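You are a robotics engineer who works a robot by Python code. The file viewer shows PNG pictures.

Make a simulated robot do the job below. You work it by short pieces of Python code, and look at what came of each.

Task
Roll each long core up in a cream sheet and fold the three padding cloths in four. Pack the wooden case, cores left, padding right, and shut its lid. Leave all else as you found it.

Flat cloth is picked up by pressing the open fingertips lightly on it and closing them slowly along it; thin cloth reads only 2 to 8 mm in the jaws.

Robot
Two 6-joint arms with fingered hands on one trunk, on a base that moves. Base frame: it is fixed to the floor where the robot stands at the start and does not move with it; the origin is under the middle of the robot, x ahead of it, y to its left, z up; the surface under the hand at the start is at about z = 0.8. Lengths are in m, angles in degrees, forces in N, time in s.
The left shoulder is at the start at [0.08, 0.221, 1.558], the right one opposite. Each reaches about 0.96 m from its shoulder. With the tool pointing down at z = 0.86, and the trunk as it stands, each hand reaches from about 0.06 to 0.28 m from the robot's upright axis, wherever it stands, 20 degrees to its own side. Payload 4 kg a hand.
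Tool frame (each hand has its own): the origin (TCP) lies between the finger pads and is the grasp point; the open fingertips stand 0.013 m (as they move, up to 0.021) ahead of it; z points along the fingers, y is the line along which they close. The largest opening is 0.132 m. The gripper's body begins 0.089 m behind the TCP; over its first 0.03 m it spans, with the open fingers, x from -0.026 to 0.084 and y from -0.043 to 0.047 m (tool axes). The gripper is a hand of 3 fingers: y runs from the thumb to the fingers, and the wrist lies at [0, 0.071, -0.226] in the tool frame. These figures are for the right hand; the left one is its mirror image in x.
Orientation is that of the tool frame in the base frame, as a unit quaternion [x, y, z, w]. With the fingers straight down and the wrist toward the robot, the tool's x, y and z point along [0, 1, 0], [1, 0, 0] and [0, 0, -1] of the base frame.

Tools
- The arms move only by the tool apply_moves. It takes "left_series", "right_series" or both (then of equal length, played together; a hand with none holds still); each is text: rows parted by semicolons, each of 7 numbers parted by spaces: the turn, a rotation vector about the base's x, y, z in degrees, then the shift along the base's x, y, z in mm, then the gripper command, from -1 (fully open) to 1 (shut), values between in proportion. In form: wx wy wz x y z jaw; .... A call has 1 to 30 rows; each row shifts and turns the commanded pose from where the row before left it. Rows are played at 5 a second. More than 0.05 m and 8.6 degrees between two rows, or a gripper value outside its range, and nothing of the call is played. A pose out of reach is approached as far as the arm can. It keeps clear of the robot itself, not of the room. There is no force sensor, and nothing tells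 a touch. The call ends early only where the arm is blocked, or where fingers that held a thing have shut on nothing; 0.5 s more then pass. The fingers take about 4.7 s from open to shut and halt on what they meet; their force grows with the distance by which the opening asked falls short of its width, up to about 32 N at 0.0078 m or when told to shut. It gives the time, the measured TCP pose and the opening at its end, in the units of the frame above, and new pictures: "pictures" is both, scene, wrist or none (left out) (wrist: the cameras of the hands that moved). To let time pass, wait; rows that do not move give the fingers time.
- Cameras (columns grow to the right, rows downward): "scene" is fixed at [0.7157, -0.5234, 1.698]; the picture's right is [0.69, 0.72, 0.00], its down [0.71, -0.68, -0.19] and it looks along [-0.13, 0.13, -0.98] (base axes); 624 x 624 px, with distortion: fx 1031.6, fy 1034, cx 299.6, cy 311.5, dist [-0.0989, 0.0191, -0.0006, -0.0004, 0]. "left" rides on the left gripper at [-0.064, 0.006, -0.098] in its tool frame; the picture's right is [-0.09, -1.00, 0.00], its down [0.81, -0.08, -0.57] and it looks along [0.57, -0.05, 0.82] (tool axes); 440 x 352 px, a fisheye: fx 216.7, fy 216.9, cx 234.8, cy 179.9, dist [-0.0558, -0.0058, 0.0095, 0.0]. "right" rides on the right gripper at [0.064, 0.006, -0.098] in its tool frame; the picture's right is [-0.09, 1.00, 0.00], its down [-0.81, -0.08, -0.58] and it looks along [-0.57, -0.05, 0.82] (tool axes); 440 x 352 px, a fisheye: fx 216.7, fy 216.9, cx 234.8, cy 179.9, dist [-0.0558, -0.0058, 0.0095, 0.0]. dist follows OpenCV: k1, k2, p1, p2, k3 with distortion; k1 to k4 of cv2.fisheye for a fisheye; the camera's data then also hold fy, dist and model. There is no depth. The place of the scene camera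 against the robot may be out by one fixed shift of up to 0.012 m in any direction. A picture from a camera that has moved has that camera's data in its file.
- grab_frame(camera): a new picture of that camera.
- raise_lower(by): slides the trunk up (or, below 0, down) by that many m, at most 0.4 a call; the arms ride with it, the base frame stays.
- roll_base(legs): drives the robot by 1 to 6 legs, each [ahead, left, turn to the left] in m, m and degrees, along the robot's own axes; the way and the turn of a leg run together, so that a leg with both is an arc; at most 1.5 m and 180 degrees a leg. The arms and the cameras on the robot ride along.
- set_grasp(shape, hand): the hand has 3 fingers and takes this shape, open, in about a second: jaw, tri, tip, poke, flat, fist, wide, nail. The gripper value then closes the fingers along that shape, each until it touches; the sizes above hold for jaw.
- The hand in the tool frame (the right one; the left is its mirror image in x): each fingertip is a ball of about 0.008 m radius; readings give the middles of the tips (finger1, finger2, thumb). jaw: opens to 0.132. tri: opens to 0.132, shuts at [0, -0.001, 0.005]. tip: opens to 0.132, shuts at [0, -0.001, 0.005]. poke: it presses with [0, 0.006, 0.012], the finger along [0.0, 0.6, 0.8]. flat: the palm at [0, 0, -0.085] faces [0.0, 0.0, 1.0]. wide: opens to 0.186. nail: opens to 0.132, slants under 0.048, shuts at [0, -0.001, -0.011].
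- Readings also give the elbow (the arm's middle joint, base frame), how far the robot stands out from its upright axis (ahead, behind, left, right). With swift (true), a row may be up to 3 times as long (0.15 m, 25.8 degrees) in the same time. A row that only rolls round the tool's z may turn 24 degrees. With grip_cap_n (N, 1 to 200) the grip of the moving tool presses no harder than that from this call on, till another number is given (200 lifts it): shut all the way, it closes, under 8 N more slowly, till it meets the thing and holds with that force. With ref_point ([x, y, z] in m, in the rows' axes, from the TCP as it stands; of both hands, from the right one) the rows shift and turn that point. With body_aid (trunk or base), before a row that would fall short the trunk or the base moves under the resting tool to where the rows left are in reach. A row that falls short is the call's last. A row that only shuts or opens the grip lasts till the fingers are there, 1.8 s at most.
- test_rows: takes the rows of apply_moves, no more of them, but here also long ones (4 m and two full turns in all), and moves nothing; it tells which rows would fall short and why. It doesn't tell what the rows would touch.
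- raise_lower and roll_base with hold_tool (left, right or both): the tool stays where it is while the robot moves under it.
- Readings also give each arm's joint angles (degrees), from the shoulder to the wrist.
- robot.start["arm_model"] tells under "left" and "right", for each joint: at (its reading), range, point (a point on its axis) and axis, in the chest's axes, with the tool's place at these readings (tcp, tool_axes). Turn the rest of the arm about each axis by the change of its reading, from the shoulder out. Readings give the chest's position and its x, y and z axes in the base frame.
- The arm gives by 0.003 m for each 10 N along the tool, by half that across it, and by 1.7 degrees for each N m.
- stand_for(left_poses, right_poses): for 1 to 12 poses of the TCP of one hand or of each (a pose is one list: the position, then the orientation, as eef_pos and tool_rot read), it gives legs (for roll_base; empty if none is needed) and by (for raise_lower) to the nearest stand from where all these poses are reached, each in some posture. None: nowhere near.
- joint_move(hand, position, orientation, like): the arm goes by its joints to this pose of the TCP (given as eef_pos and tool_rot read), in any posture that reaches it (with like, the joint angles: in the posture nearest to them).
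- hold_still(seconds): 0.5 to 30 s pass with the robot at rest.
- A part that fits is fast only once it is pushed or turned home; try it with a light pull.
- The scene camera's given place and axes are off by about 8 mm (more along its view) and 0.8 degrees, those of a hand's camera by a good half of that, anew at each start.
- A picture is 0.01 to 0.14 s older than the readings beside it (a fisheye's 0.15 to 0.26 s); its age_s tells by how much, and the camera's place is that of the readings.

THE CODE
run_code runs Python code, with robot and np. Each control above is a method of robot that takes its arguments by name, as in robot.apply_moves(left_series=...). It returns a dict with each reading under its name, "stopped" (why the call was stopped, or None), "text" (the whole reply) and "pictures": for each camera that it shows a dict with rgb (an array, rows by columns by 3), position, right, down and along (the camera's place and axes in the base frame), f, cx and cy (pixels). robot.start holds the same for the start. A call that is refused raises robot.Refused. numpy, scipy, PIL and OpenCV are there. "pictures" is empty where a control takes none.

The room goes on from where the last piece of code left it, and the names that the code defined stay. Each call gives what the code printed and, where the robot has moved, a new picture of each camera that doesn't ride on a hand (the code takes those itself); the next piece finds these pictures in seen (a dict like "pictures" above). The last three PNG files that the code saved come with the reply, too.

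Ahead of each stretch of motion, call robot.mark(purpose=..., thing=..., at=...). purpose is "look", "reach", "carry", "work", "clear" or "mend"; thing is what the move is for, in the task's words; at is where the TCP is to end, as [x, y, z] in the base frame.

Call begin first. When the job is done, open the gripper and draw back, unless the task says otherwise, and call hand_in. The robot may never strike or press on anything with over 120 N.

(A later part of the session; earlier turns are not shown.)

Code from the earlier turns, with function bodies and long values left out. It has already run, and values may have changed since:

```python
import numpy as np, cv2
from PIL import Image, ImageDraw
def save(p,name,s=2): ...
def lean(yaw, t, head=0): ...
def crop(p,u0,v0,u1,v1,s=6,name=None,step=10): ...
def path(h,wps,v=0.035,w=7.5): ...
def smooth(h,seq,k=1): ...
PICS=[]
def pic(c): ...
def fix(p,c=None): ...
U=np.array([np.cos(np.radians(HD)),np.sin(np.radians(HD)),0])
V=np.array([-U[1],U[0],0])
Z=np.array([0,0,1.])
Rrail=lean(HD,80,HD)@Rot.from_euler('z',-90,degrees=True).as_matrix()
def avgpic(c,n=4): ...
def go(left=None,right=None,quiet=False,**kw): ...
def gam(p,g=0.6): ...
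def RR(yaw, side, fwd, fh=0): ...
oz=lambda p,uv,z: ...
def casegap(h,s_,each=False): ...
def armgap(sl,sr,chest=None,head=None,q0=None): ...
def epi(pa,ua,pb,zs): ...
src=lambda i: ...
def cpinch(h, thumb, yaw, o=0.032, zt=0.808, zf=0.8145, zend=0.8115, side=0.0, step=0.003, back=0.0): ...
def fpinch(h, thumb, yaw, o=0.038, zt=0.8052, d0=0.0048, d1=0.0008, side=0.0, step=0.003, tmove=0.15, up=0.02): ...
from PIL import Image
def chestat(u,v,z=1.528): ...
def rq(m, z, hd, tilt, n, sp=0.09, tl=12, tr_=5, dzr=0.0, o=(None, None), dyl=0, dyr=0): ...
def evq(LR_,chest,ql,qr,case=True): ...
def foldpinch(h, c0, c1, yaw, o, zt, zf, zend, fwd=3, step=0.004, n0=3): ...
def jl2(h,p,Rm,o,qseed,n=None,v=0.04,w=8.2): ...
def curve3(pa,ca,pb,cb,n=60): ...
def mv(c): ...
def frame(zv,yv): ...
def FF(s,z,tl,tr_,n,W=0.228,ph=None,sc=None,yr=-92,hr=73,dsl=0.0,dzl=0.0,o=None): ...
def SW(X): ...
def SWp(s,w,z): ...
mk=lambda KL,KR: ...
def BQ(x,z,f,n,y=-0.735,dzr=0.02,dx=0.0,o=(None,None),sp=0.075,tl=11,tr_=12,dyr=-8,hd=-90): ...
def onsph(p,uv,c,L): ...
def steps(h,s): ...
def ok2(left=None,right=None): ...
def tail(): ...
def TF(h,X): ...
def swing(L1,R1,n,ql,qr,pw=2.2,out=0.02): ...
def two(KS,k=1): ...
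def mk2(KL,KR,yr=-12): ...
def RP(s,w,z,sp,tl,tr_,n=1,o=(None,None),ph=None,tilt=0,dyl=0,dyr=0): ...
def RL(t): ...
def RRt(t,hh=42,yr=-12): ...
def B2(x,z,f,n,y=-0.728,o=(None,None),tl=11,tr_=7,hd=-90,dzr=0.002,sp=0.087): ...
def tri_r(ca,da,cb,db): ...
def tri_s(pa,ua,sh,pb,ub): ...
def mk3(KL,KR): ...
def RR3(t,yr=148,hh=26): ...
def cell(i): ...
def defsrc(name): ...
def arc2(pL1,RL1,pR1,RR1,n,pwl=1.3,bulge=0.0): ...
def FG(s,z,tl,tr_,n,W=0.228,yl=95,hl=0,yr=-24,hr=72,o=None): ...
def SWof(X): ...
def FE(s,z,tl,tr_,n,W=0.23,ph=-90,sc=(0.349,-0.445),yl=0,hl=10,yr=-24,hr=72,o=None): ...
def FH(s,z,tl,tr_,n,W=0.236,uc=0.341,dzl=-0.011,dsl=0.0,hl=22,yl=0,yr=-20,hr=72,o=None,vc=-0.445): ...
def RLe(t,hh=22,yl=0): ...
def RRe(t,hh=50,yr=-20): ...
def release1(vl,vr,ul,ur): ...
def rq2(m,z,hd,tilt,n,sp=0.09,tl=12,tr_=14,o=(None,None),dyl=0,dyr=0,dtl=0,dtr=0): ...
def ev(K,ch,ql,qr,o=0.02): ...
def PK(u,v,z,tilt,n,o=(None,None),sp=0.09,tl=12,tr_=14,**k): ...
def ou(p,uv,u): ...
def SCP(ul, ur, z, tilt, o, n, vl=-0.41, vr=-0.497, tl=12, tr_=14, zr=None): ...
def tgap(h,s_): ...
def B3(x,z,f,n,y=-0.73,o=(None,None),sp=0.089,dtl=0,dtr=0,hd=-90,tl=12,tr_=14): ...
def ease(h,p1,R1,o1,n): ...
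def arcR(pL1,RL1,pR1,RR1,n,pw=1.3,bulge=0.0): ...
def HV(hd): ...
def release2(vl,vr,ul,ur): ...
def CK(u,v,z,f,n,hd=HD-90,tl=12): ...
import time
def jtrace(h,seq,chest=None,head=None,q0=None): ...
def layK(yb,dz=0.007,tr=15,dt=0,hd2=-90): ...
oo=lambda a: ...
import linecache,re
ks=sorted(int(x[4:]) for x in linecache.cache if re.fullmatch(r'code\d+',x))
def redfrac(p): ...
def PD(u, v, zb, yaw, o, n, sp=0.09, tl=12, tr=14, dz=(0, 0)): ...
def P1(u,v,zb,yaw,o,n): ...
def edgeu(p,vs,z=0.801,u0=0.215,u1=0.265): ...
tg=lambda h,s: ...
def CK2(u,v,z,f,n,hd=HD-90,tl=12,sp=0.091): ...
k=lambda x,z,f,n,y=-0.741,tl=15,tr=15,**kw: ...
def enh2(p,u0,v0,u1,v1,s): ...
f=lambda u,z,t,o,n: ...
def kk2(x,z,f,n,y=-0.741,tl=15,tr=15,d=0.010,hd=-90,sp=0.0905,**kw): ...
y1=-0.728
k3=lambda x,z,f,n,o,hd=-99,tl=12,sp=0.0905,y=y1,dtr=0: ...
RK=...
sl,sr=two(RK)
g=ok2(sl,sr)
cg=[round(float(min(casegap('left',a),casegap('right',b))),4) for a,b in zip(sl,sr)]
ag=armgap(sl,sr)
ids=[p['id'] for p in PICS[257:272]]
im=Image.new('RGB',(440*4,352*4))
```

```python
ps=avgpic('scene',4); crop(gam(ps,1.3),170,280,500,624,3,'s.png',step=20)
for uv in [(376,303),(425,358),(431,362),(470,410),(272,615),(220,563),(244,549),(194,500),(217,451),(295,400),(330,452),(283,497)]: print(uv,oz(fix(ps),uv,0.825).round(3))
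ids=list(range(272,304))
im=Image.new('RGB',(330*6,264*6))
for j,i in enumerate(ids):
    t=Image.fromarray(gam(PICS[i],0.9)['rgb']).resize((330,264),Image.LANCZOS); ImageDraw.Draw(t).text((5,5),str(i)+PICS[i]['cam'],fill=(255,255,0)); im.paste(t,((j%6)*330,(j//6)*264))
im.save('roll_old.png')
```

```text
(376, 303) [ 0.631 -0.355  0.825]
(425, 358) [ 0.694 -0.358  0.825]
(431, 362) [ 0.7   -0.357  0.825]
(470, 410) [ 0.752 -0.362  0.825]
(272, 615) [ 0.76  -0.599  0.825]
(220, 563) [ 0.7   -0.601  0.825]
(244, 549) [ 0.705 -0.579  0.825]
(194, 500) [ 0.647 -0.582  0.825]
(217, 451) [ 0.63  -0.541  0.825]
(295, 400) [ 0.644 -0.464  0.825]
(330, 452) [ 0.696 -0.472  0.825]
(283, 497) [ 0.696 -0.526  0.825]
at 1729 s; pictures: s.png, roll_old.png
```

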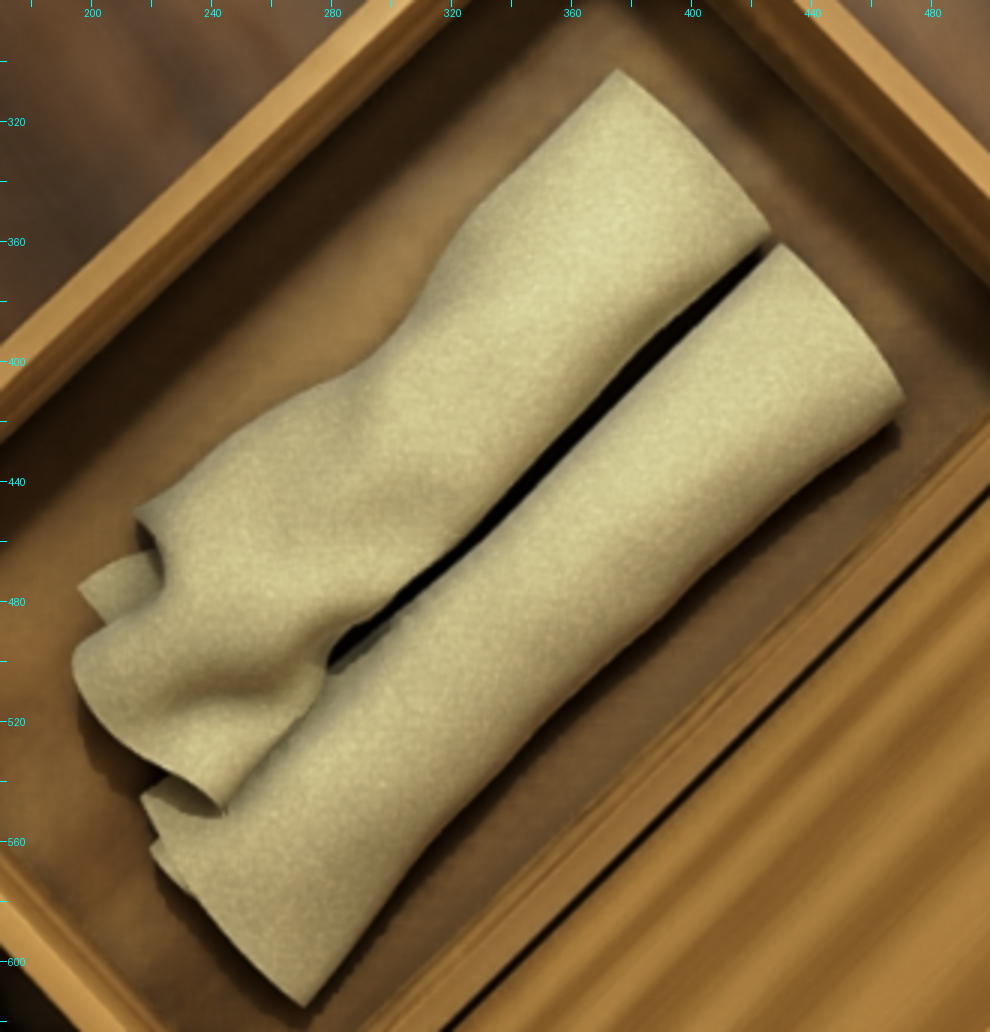

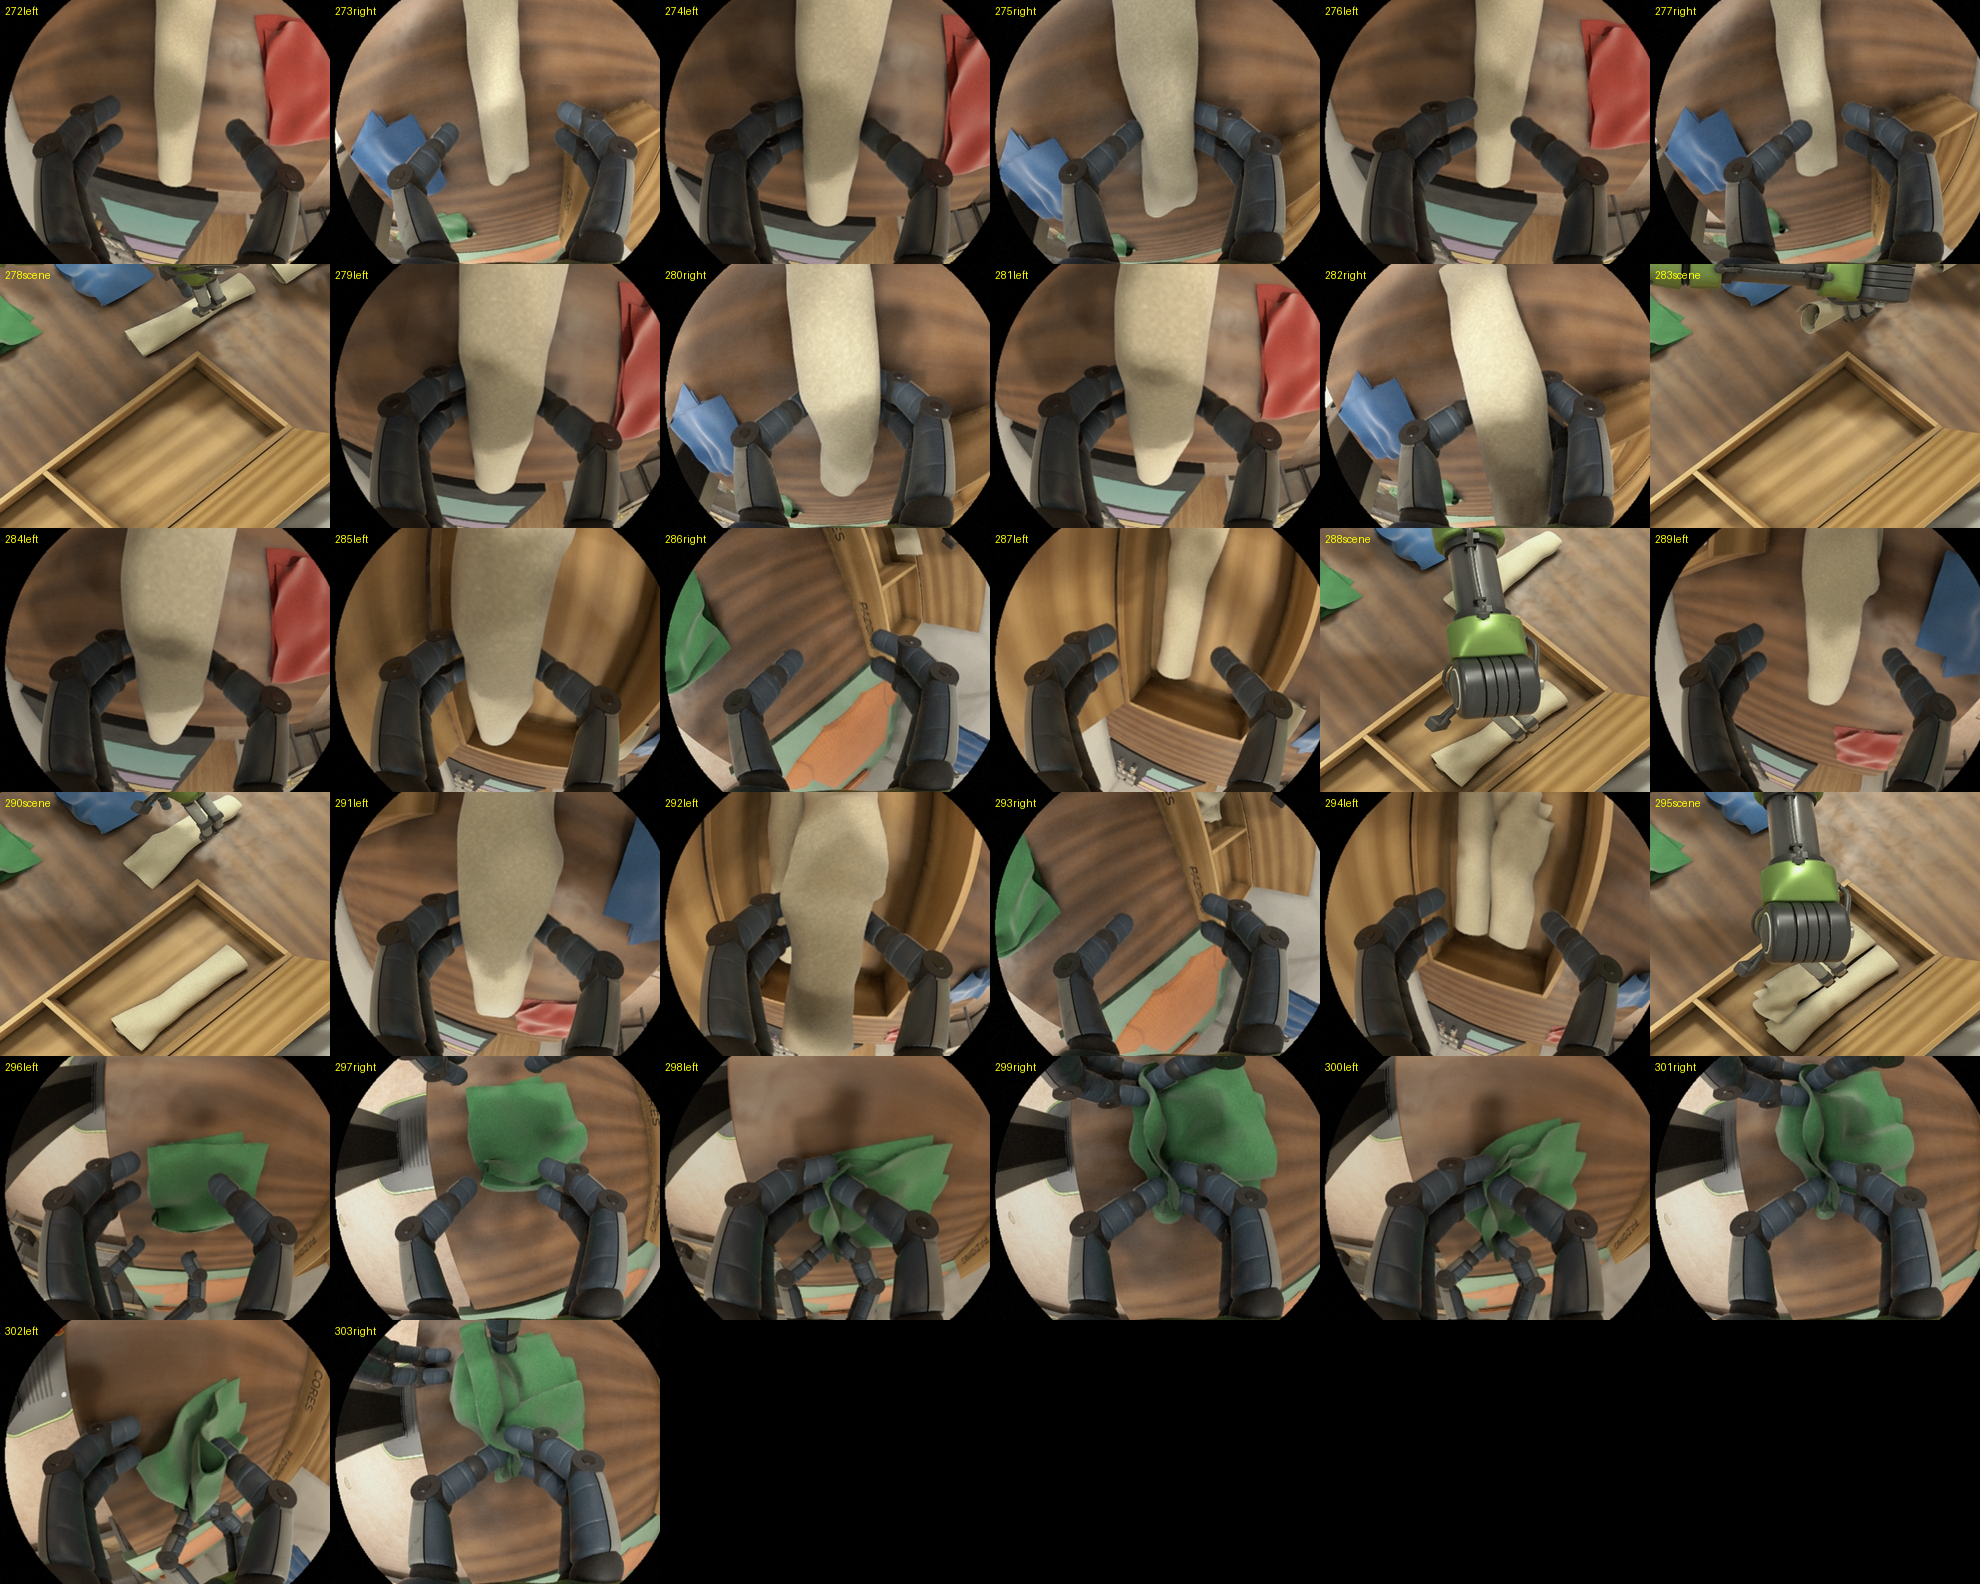

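```python
ids=[0,1,2,3,4,5,6,7,8,10,12,14,16,18,20,22,24,26,28,30,32,34,36,38,40,42,44,46,48,50]
im=Image.new('RGB',(330*6,264*5))
for j,i in enumerate(ids):
    t=Image.fromarray(gam(PICS[i],0.9)['rgb']).resize((330,264),Image.LANCZOS); ImageDraw.Draw(t).text((5,5),str(i)+PICS[i]['cam'],fill=(255,255,0)); im.paste(t,((j%6)*330,(j//6)*264))
im.save('early.png')
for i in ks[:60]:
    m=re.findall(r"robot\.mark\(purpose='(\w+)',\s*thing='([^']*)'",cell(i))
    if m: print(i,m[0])
```

```text
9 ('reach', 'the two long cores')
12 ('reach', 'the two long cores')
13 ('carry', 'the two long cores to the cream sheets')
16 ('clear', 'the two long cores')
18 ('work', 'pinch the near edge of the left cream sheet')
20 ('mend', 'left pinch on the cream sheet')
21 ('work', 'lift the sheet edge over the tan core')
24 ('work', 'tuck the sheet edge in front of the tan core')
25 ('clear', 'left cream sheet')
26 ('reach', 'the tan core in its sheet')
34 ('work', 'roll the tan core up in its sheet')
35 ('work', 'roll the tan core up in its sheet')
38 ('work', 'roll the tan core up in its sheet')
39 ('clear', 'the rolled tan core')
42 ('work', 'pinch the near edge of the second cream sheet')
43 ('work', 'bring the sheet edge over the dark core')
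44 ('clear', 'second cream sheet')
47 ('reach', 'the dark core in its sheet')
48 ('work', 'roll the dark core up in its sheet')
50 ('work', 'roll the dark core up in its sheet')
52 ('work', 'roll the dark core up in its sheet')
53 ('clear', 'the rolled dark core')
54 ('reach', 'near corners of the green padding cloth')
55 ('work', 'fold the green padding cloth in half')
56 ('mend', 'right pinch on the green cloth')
at 1729 s; pictures: early.png
```

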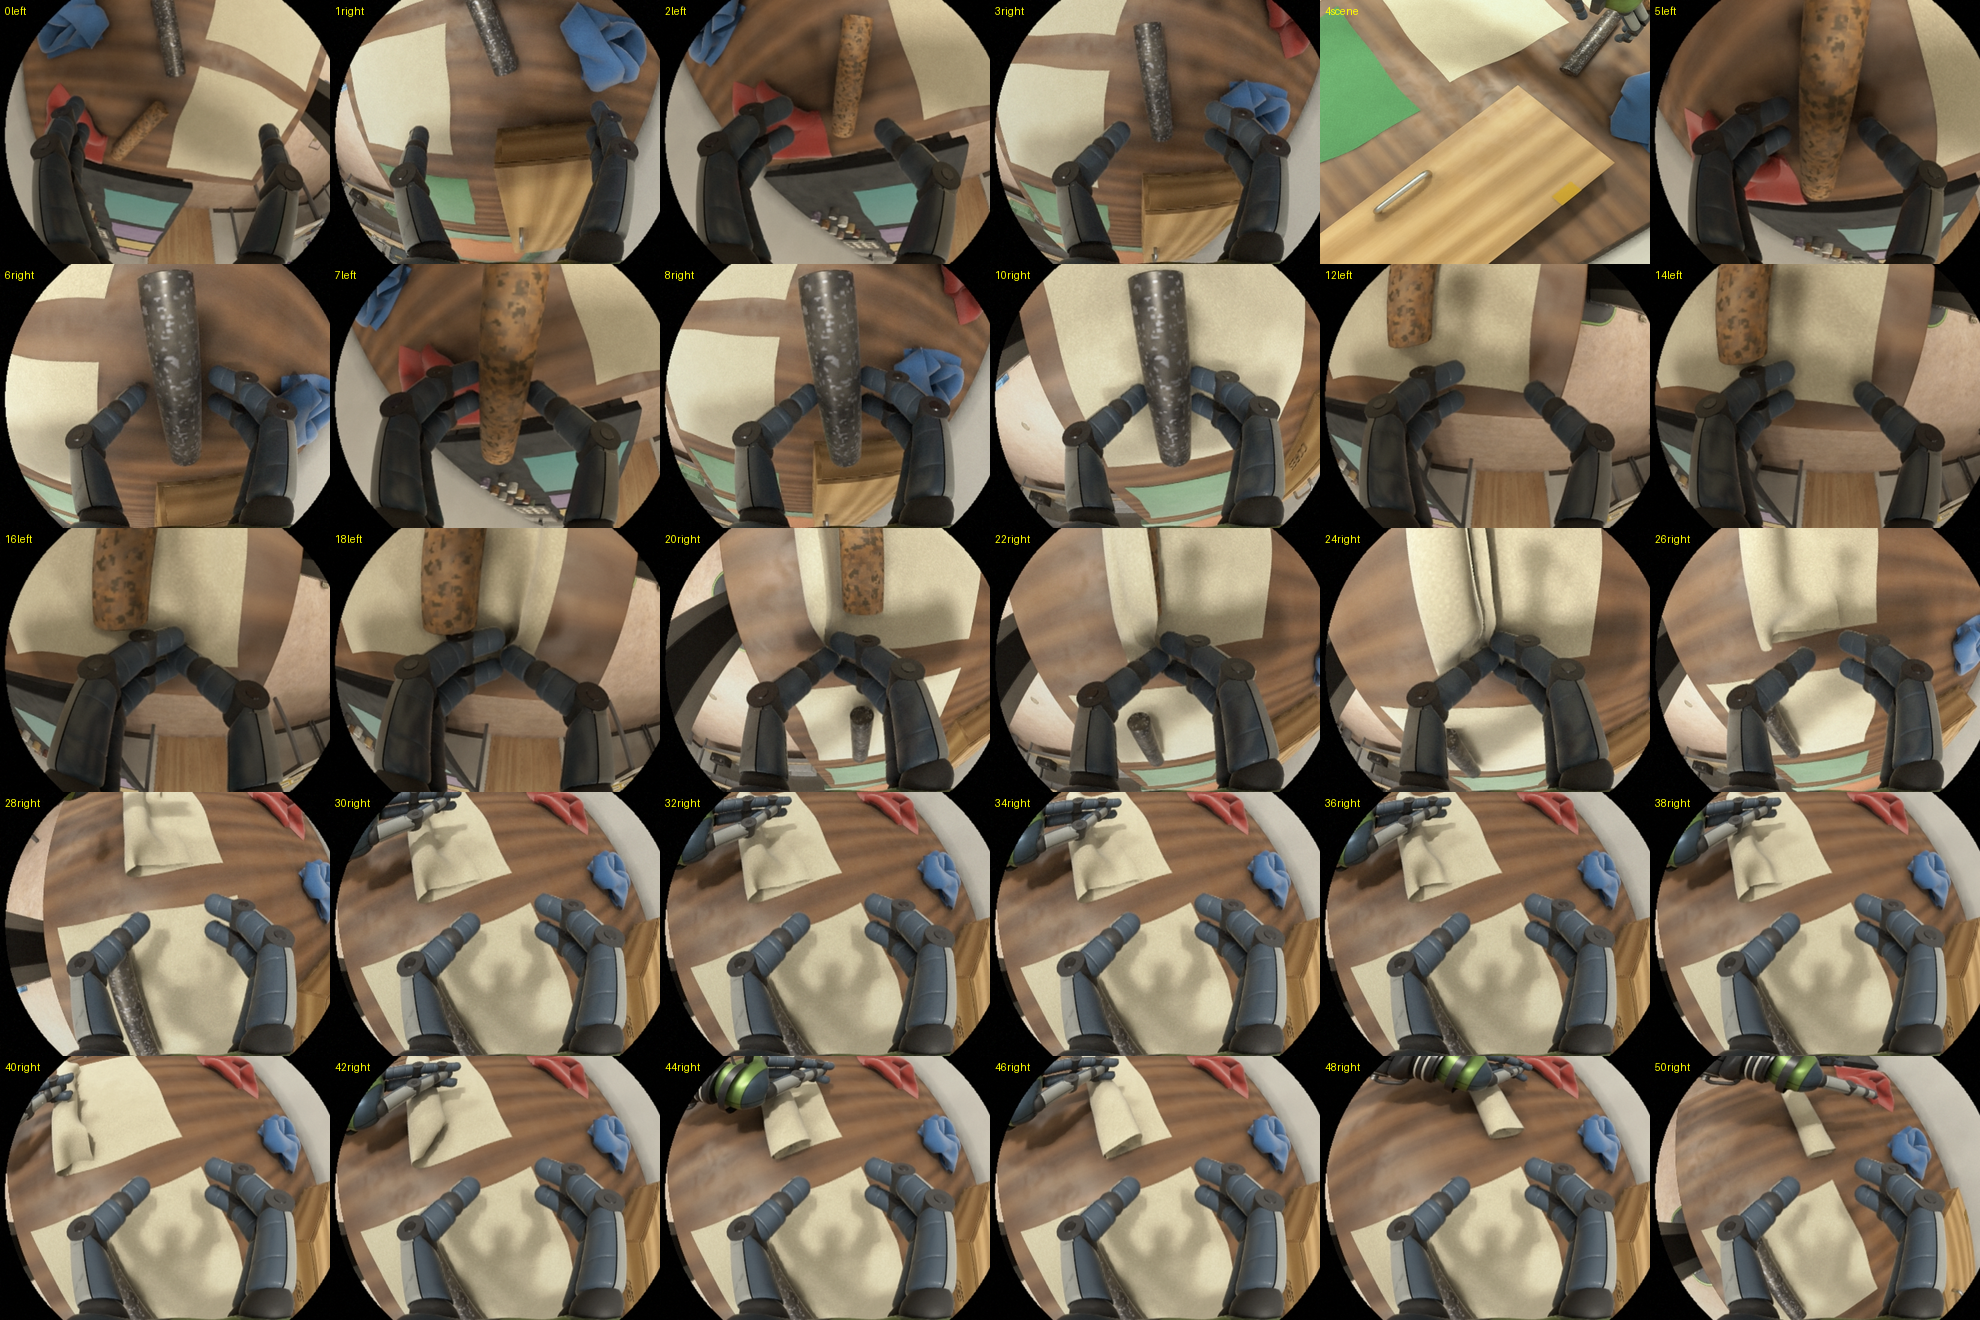

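```python
Lr=lean(-180,22,-20); Rr_=RR(0,8,24)
pL=np.array([0.665,-0.345,0.975]); pR=np.array([0.665,-0.575,0.945])
sl=smooth('left',path('left',[(np.array([0.645,-0.55,0.985]),lean(-180,30,-15),0.06,4),(pL,Lr,0.09,8)]),1)
sr=smooth('right',path('right',[(np.array([0.64,-0.73,0.97]),RR(0,12,32),0.05,4),(pR,Rr_,0.09,8)]),1)
g=ok2(sl,sr); cg=[round(float(min(casegap('left',a),casegap('right',b))),3) for a,b in zip(sl,sr)]; ag=armgap(sl,sr); print(g,ag,cg)
if g and ag.min()>0.015 and min(cg)>0.015:
    robot.mark(purpose='look',thing='rolled cores in the case',at=pR.tolist())
    go(sl,sr); time.sleep(0.3)
    pl=avgpic('left',5); pr=avgpic('right',5)
    save(pl,'l.png',3); save(pr,'r.png',3)
```

```text
12 rows: every row is in reach
left fingertips at the last pose, as now bent (base frame): [[0.643, -0.334, 0.96], [0.644, -0.358, 0.962], [0.692, -0.344, 0.981]]
right fingertips at the last pose, as now bent (base frame): [[0.69, -0.561, 0.952], [0.69, -0.585, 0.949], [0.643, -0.573, 0.931]]
True [0.052 0.067 0.082 0.094 0.102 0.108 0.113 0.119 0.124 0.13  0.135 0.141] [0.051, 0.057, 0.06, 0.061, 0.059, 0.055, 0.052, 0.045, 0.04, 0.04, 0.04, 0.038]
t 1732.7 stopped None base [0.1517, -0.4214, -9.6] chest z 1.5288
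left [ 0.6656 -0.3442  0.9748] err mm [ 0.6  0.8 -0.2] ang 0.1 open 0.0913 q [-12, -17, 0, 114, -24, -39, -144]
right [ 0.6653 -0.5734  0.9453] err mm [0.3 1.6 0.3] ang 0.3 open 0.091 q [-16, 10, 0, 89, 8, -114, 4]
at 1733 s; pictures: scene, l.png, r.png
```

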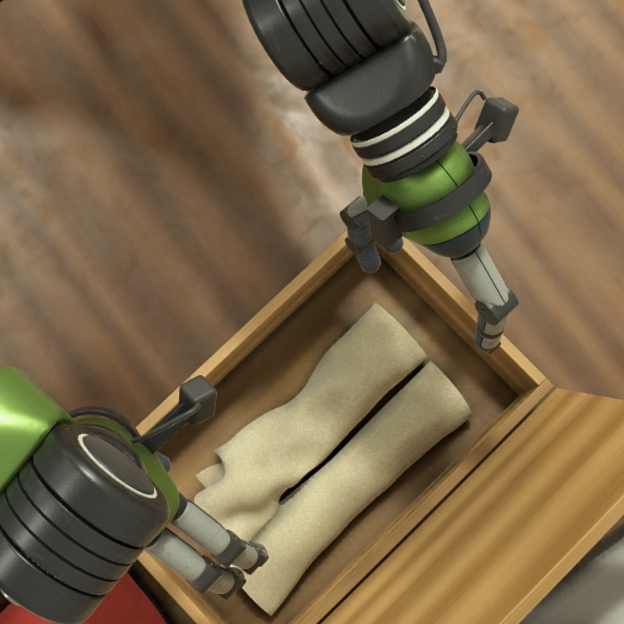

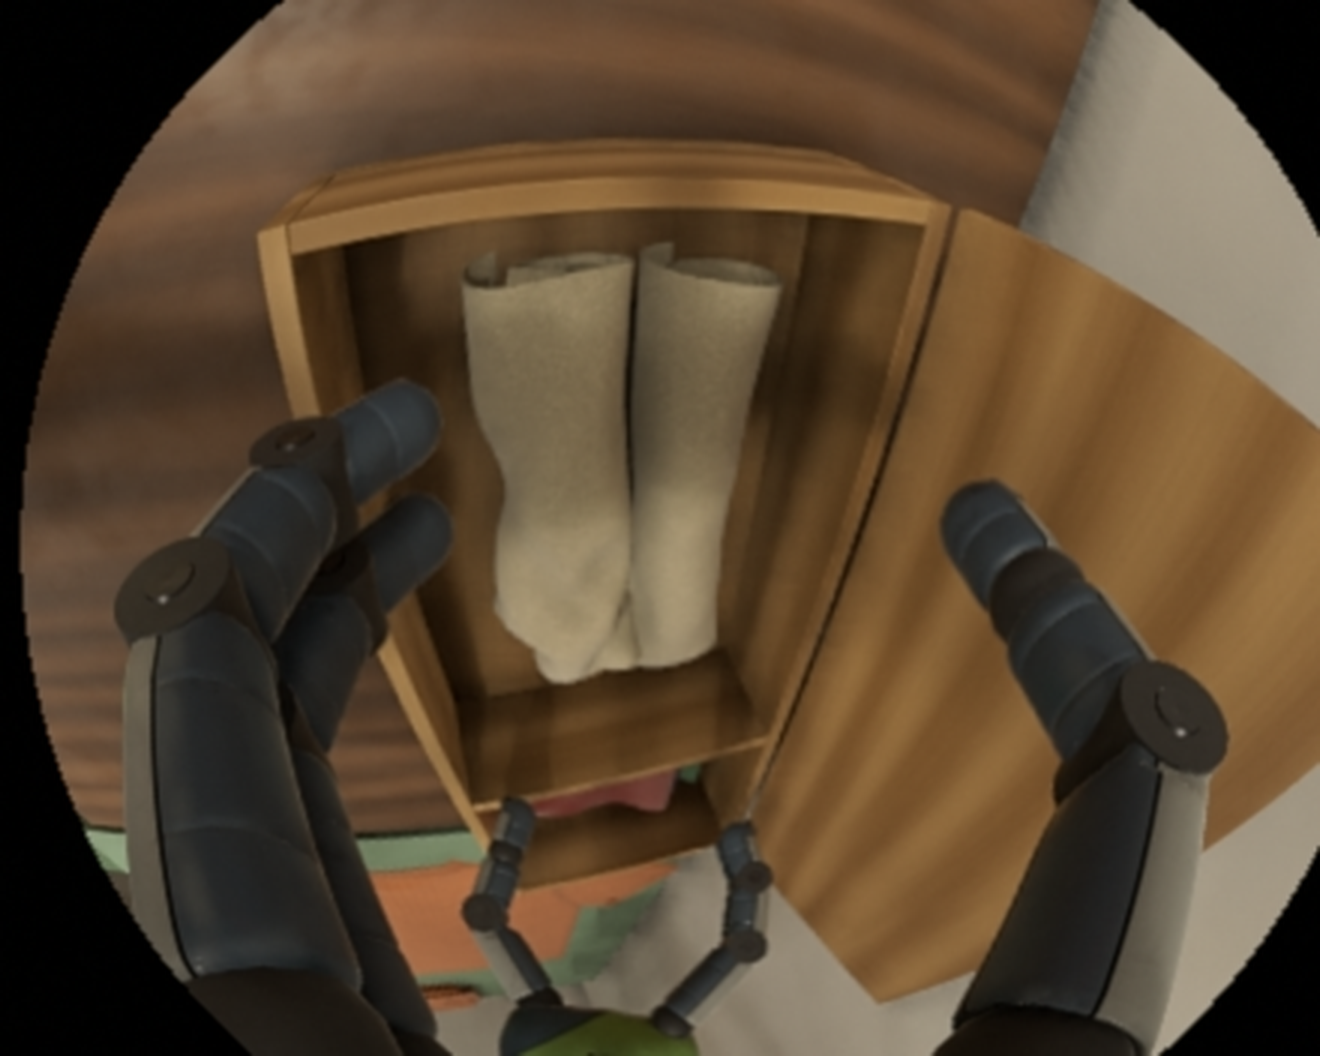

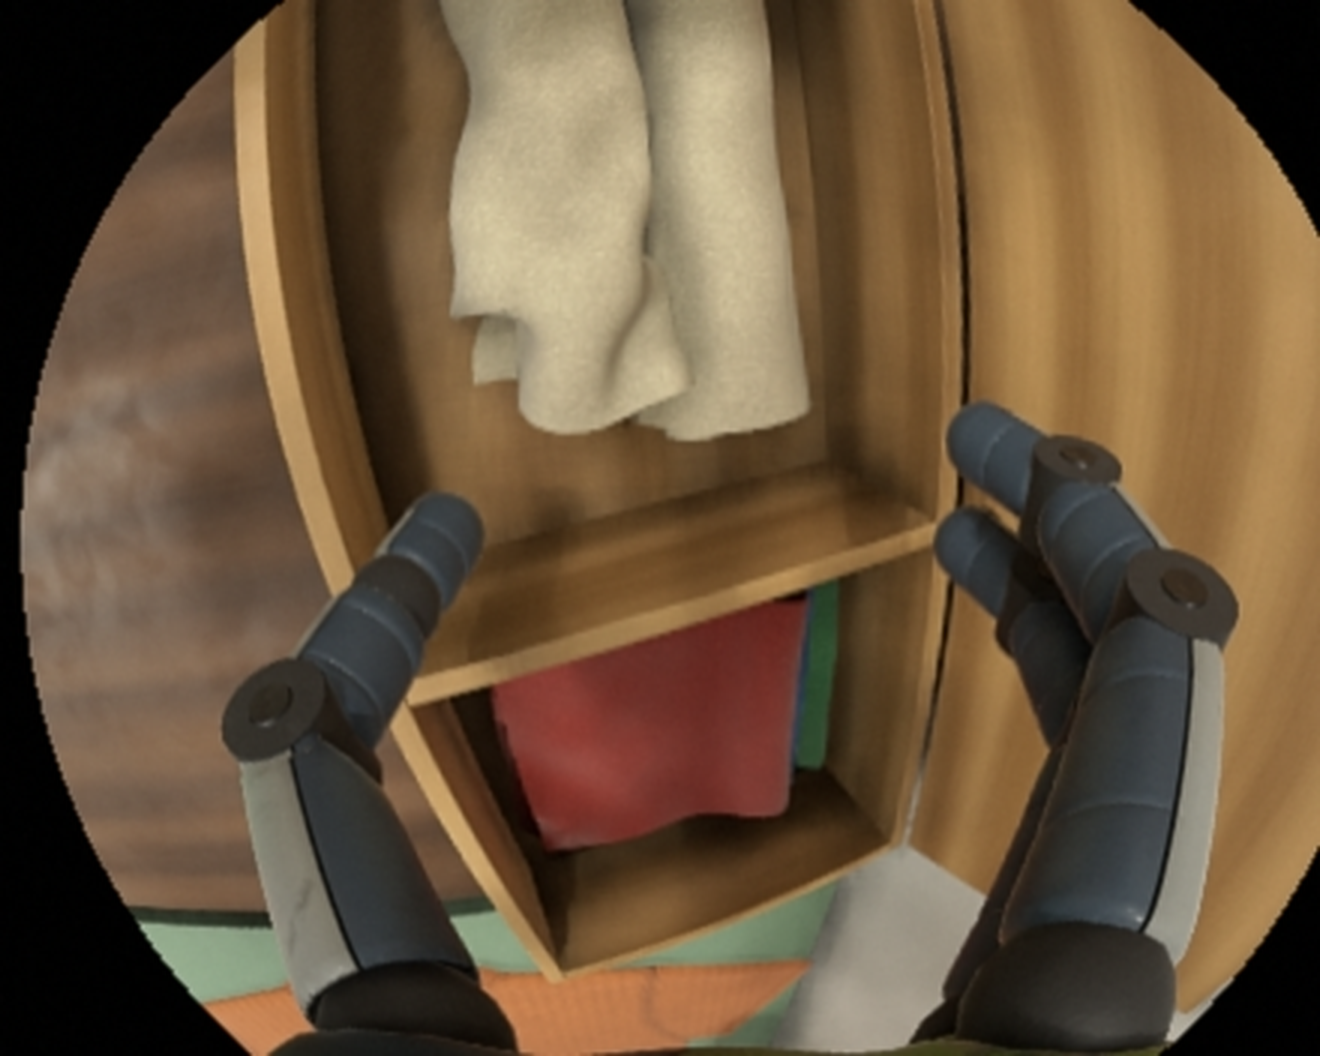

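```python
pl=avgpic('left',10); PLe=pl
enh2(pl,145,70,270,120,14).save('z.png')
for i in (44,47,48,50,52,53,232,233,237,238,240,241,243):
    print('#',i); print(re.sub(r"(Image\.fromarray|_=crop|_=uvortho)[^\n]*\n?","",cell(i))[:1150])
```

```text
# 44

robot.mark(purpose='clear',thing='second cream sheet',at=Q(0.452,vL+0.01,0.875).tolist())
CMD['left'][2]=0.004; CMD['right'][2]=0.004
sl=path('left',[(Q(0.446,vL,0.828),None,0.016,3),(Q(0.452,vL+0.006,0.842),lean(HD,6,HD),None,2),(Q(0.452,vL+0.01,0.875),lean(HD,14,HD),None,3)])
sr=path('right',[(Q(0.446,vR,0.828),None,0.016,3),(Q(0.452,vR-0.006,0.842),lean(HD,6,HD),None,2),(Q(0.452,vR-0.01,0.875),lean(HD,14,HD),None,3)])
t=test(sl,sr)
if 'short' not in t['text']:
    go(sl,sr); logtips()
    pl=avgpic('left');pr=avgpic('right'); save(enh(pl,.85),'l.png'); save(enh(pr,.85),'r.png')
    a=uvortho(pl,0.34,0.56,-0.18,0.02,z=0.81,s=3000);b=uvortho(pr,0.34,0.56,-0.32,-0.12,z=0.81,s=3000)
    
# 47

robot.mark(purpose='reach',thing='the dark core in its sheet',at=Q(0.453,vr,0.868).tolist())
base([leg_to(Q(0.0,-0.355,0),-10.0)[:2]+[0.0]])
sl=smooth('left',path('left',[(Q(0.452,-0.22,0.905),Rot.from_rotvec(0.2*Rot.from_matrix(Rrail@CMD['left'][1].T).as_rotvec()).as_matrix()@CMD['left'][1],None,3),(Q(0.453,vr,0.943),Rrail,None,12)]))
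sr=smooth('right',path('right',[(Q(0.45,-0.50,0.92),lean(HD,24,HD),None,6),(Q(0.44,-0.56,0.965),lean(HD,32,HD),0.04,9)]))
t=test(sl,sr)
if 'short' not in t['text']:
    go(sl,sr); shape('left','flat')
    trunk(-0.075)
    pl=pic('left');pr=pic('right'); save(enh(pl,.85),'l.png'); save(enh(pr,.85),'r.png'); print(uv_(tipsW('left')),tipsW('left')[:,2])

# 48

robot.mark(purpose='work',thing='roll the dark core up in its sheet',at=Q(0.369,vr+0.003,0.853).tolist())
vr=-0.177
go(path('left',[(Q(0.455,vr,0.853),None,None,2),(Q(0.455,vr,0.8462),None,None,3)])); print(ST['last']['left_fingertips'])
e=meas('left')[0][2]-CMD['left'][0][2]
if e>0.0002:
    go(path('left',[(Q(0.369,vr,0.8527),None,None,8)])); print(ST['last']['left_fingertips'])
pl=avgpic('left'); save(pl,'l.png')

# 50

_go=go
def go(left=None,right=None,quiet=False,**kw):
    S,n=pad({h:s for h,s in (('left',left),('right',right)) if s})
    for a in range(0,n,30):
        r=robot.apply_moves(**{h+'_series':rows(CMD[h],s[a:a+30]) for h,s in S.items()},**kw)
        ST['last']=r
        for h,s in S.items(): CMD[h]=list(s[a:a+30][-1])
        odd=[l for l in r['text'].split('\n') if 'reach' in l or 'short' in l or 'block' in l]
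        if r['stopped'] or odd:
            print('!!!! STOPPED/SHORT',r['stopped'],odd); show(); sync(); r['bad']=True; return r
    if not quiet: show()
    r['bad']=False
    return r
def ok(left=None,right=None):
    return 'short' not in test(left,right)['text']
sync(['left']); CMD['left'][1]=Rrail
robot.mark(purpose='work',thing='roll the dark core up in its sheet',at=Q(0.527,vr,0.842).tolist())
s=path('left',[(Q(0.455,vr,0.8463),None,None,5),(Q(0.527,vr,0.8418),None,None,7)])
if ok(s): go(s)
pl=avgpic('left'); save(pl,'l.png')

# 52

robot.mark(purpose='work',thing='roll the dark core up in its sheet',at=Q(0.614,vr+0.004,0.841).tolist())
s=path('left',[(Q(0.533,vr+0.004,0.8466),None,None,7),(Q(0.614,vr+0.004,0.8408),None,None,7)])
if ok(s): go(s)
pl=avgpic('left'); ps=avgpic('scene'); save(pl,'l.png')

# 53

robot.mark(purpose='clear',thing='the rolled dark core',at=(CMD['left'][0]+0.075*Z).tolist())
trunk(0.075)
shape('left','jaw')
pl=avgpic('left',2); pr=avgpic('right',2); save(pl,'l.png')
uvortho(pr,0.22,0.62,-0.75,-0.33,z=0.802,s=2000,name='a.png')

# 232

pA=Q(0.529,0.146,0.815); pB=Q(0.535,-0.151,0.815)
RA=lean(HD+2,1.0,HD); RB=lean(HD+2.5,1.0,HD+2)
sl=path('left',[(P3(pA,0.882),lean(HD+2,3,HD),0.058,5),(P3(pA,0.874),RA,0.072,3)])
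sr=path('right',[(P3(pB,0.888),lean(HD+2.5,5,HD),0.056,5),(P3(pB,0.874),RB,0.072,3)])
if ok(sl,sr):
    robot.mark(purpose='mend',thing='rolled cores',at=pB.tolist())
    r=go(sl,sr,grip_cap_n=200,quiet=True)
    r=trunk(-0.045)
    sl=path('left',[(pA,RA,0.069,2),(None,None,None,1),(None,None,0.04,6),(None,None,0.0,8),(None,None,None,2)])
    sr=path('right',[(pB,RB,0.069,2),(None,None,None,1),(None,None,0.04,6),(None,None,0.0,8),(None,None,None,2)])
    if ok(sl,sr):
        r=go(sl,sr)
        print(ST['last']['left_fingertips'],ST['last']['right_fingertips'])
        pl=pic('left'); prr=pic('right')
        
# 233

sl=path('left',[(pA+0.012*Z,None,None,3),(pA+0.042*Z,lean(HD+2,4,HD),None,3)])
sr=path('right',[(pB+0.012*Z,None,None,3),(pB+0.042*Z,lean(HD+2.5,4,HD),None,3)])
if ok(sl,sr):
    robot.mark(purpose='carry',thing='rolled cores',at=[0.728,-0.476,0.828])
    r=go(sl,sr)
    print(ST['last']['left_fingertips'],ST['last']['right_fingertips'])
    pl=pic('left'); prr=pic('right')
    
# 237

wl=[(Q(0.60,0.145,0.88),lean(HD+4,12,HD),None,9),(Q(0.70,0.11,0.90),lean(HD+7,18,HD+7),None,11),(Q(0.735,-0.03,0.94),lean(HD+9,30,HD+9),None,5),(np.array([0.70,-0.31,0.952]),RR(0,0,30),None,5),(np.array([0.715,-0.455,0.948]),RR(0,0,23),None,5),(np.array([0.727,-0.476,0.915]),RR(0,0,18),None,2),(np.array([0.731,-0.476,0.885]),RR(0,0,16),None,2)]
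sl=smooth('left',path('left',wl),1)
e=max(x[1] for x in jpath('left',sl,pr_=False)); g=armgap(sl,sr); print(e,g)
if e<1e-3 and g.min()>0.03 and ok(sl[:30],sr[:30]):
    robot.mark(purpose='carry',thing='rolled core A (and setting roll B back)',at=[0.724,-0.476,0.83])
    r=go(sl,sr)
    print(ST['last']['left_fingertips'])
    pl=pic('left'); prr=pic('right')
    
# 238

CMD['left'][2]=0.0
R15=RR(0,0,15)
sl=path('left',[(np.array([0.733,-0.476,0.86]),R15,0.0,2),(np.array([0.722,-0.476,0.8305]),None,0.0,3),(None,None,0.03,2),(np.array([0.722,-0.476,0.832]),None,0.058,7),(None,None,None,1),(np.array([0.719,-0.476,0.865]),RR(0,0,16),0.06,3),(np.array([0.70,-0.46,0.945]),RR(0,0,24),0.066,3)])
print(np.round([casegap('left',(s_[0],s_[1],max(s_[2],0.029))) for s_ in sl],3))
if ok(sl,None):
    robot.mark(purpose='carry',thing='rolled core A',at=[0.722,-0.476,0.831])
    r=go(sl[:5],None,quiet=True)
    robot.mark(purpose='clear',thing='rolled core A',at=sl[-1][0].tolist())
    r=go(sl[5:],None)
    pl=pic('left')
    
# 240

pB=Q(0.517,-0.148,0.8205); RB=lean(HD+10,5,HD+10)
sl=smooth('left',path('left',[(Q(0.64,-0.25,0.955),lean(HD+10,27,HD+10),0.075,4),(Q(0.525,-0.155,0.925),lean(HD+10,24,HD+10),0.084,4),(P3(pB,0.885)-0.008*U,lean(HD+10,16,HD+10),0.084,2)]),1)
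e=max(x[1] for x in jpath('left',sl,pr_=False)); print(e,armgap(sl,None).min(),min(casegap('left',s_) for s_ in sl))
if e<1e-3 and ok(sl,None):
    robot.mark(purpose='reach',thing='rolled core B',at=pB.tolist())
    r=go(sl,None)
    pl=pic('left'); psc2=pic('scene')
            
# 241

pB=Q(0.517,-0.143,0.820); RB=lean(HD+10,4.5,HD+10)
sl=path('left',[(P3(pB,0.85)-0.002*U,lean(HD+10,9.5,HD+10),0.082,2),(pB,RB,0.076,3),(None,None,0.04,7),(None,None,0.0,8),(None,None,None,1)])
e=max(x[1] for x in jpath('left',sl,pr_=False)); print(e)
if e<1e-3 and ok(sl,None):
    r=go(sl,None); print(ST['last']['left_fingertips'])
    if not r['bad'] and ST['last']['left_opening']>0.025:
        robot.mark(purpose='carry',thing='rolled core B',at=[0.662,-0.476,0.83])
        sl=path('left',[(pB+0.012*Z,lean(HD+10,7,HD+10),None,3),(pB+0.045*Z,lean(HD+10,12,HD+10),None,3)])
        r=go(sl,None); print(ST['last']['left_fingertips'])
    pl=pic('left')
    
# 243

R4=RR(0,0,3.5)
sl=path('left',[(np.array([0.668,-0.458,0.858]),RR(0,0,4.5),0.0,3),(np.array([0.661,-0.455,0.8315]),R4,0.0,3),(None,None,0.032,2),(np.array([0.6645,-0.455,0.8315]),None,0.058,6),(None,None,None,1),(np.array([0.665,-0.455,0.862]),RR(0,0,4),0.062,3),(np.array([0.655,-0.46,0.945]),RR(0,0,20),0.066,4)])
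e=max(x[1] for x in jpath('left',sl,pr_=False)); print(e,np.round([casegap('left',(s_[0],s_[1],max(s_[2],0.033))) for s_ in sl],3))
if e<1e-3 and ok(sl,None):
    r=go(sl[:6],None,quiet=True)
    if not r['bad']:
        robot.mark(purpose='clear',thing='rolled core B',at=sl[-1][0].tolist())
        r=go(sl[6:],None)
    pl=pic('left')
at 1733 s; pictures: z.png
```

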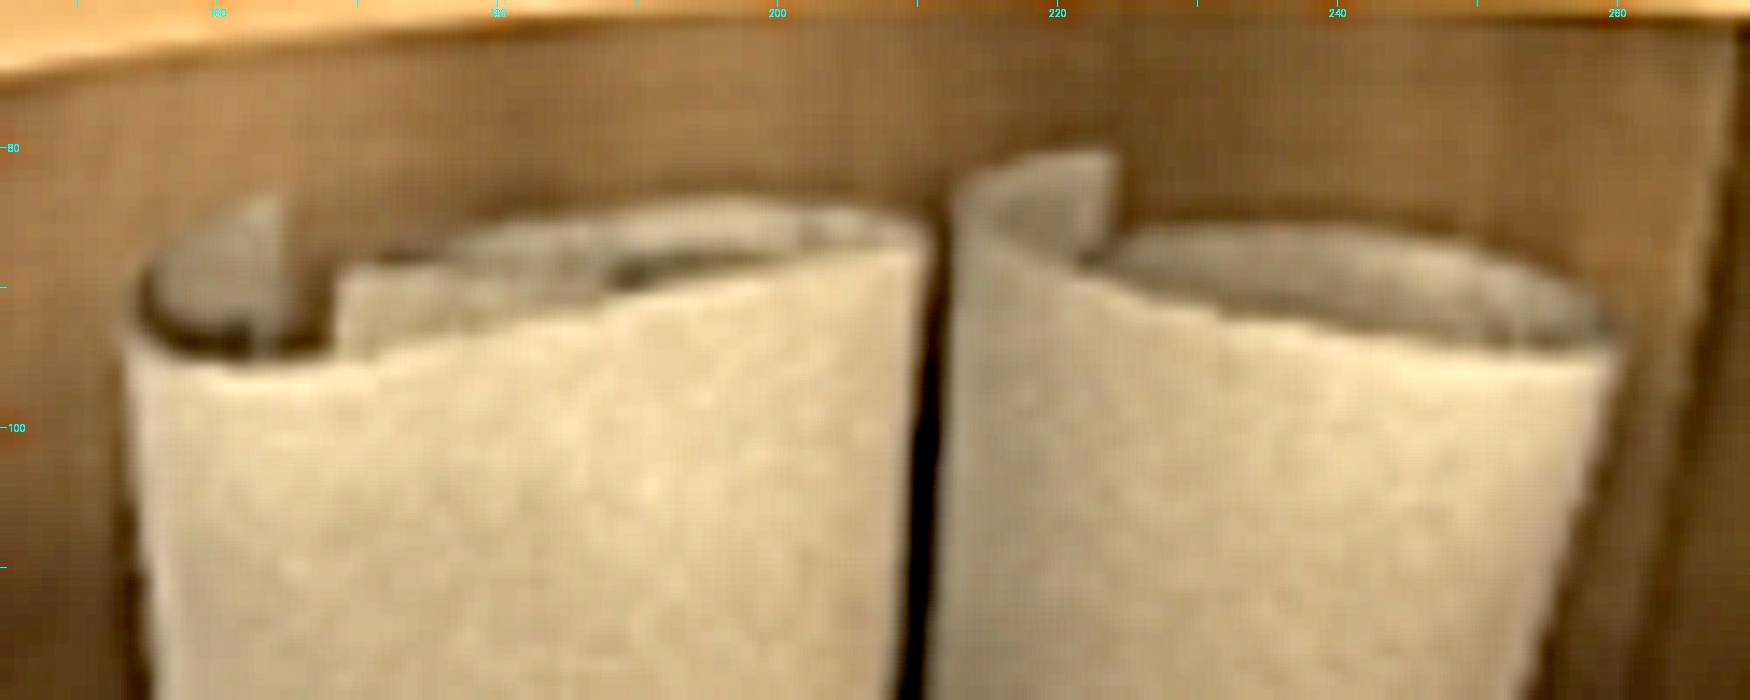

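```python
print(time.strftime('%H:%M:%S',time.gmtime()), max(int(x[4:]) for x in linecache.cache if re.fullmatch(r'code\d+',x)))
print(np.round(np.array([U,V,Z])@Rrail,3)); print(defsrc('shape')); print(defsrc('tipsW'))
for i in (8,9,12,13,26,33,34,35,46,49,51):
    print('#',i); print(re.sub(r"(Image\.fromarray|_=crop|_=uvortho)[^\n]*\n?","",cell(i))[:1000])
ids=[60,62,63,64,65,66,67,68,69,70,71,72]
im=Image.new('RGB',(440*4,352*3))
for j,i in enumerate(ids):
    t=Image.fromarray(gam(PICS[i],0.9)['rgb']).resize((440,352),Image.LANCZOS); ImageDraw.Draw(t).text((5,5),str(i)+PICS[i]['cam'],fill=(255,255,0)); im.paste(t,((j%4)*440,(j//4)*352))
im.save('early2.png')
```

```text
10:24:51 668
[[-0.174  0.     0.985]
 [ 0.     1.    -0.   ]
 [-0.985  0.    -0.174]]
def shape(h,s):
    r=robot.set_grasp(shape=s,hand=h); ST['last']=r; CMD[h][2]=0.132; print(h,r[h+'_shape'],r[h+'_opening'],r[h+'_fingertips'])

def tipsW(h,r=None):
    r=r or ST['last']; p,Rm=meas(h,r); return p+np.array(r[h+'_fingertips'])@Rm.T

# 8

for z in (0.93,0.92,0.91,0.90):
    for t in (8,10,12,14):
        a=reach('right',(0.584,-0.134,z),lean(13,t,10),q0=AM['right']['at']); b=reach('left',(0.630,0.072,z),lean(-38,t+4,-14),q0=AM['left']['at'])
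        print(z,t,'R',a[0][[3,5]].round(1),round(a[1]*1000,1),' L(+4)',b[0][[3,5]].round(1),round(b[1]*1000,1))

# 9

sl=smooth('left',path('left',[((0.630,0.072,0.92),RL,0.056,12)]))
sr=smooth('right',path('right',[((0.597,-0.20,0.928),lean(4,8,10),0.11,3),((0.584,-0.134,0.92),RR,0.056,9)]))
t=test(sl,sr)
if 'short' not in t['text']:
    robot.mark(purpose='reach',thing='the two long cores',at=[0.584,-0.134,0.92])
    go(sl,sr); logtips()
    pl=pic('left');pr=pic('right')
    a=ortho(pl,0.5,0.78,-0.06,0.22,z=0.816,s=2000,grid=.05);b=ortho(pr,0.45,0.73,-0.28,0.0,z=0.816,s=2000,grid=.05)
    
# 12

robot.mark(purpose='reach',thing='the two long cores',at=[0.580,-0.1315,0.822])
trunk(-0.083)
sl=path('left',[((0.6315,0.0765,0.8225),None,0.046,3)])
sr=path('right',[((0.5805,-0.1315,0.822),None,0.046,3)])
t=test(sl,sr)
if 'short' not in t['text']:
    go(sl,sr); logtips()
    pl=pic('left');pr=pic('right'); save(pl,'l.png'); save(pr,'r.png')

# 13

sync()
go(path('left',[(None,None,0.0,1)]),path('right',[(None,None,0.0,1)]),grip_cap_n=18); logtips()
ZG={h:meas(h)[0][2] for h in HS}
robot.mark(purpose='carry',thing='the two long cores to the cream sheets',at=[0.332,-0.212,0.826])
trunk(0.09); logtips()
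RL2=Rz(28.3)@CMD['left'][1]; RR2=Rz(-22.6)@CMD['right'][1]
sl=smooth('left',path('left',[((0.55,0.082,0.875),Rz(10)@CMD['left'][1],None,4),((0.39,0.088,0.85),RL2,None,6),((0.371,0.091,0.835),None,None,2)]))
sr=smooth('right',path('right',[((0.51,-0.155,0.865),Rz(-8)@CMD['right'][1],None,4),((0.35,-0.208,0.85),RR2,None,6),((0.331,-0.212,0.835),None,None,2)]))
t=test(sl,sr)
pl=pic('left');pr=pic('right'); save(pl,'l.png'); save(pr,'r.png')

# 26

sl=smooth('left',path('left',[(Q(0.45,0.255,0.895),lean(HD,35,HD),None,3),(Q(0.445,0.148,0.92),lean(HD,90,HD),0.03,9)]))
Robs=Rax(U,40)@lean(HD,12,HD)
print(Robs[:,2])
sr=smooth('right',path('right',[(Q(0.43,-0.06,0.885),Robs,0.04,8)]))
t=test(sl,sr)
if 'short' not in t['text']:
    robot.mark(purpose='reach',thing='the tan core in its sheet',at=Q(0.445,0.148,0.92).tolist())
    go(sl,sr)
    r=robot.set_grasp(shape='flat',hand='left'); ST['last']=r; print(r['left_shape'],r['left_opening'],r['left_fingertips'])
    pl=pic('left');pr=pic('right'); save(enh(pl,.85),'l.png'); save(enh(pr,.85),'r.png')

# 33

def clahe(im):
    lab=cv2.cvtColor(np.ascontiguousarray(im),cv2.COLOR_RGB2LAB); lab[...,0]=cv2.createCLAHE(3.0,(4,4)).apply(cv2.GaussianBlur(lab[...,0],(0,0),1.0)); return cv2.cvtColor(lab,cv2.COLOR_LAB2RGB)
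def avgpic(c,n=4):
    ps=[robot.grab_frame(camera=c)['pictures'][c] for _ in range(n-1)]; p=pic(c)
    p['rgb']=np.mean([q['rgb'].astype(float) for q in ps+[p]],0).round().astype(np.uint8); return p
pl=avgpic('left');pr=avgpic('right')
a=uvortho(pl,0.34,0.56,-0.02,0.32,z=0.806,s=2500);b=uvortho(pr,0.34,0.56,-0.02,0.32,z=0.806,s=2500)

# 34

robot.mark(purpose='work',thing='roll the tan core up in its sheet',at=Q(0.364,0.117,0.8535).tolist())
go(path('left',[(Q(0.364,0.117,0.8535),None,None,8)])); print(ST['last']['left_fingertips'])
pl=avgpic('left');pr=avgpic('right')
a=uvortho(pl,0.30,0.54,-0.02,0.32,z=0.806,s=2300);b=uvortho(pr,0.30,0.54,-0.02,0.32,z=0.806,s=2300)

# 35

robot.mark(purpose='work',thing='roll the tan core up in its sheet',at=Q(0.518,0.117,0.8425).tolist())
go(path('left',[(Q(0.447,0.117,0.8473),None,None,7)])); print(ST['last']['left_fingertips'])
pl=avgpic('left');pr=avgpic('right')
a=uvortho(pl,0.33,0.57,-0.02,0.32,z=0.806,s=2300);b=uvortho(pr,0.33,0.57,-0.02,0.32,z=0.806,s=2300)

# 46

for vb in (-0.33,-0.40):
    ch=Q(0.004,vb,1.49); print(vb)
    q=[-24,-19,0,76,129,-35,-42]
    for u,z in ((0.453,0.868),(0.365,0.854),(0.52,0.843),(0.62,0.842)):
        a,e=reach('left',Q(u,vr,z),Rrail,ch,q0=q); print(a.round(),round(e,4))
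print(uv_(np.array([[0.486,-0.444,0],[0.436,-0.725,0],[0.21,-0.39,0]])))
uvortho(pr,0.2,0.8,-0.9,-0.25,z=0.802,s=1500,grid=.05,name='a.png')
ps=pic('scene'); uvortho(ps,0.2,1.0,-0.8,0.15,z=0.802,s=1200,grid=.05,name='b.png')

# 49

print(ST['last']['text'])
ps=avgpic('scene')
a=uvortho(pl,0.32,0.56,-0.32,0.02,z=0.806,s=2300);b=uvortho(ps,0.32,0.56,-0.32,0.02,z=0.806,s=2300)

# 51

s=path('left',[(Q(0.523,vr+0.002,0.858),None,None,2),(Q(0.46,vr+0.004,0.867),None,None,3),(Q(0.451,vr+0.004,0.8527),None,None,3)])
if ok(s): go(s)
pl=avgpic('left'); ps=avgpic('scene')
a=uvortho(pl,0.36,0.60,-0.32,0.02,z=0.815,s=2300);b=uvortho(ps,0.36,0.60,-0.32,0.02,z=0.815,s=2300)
at 1733 s; pictures: early2.png
```

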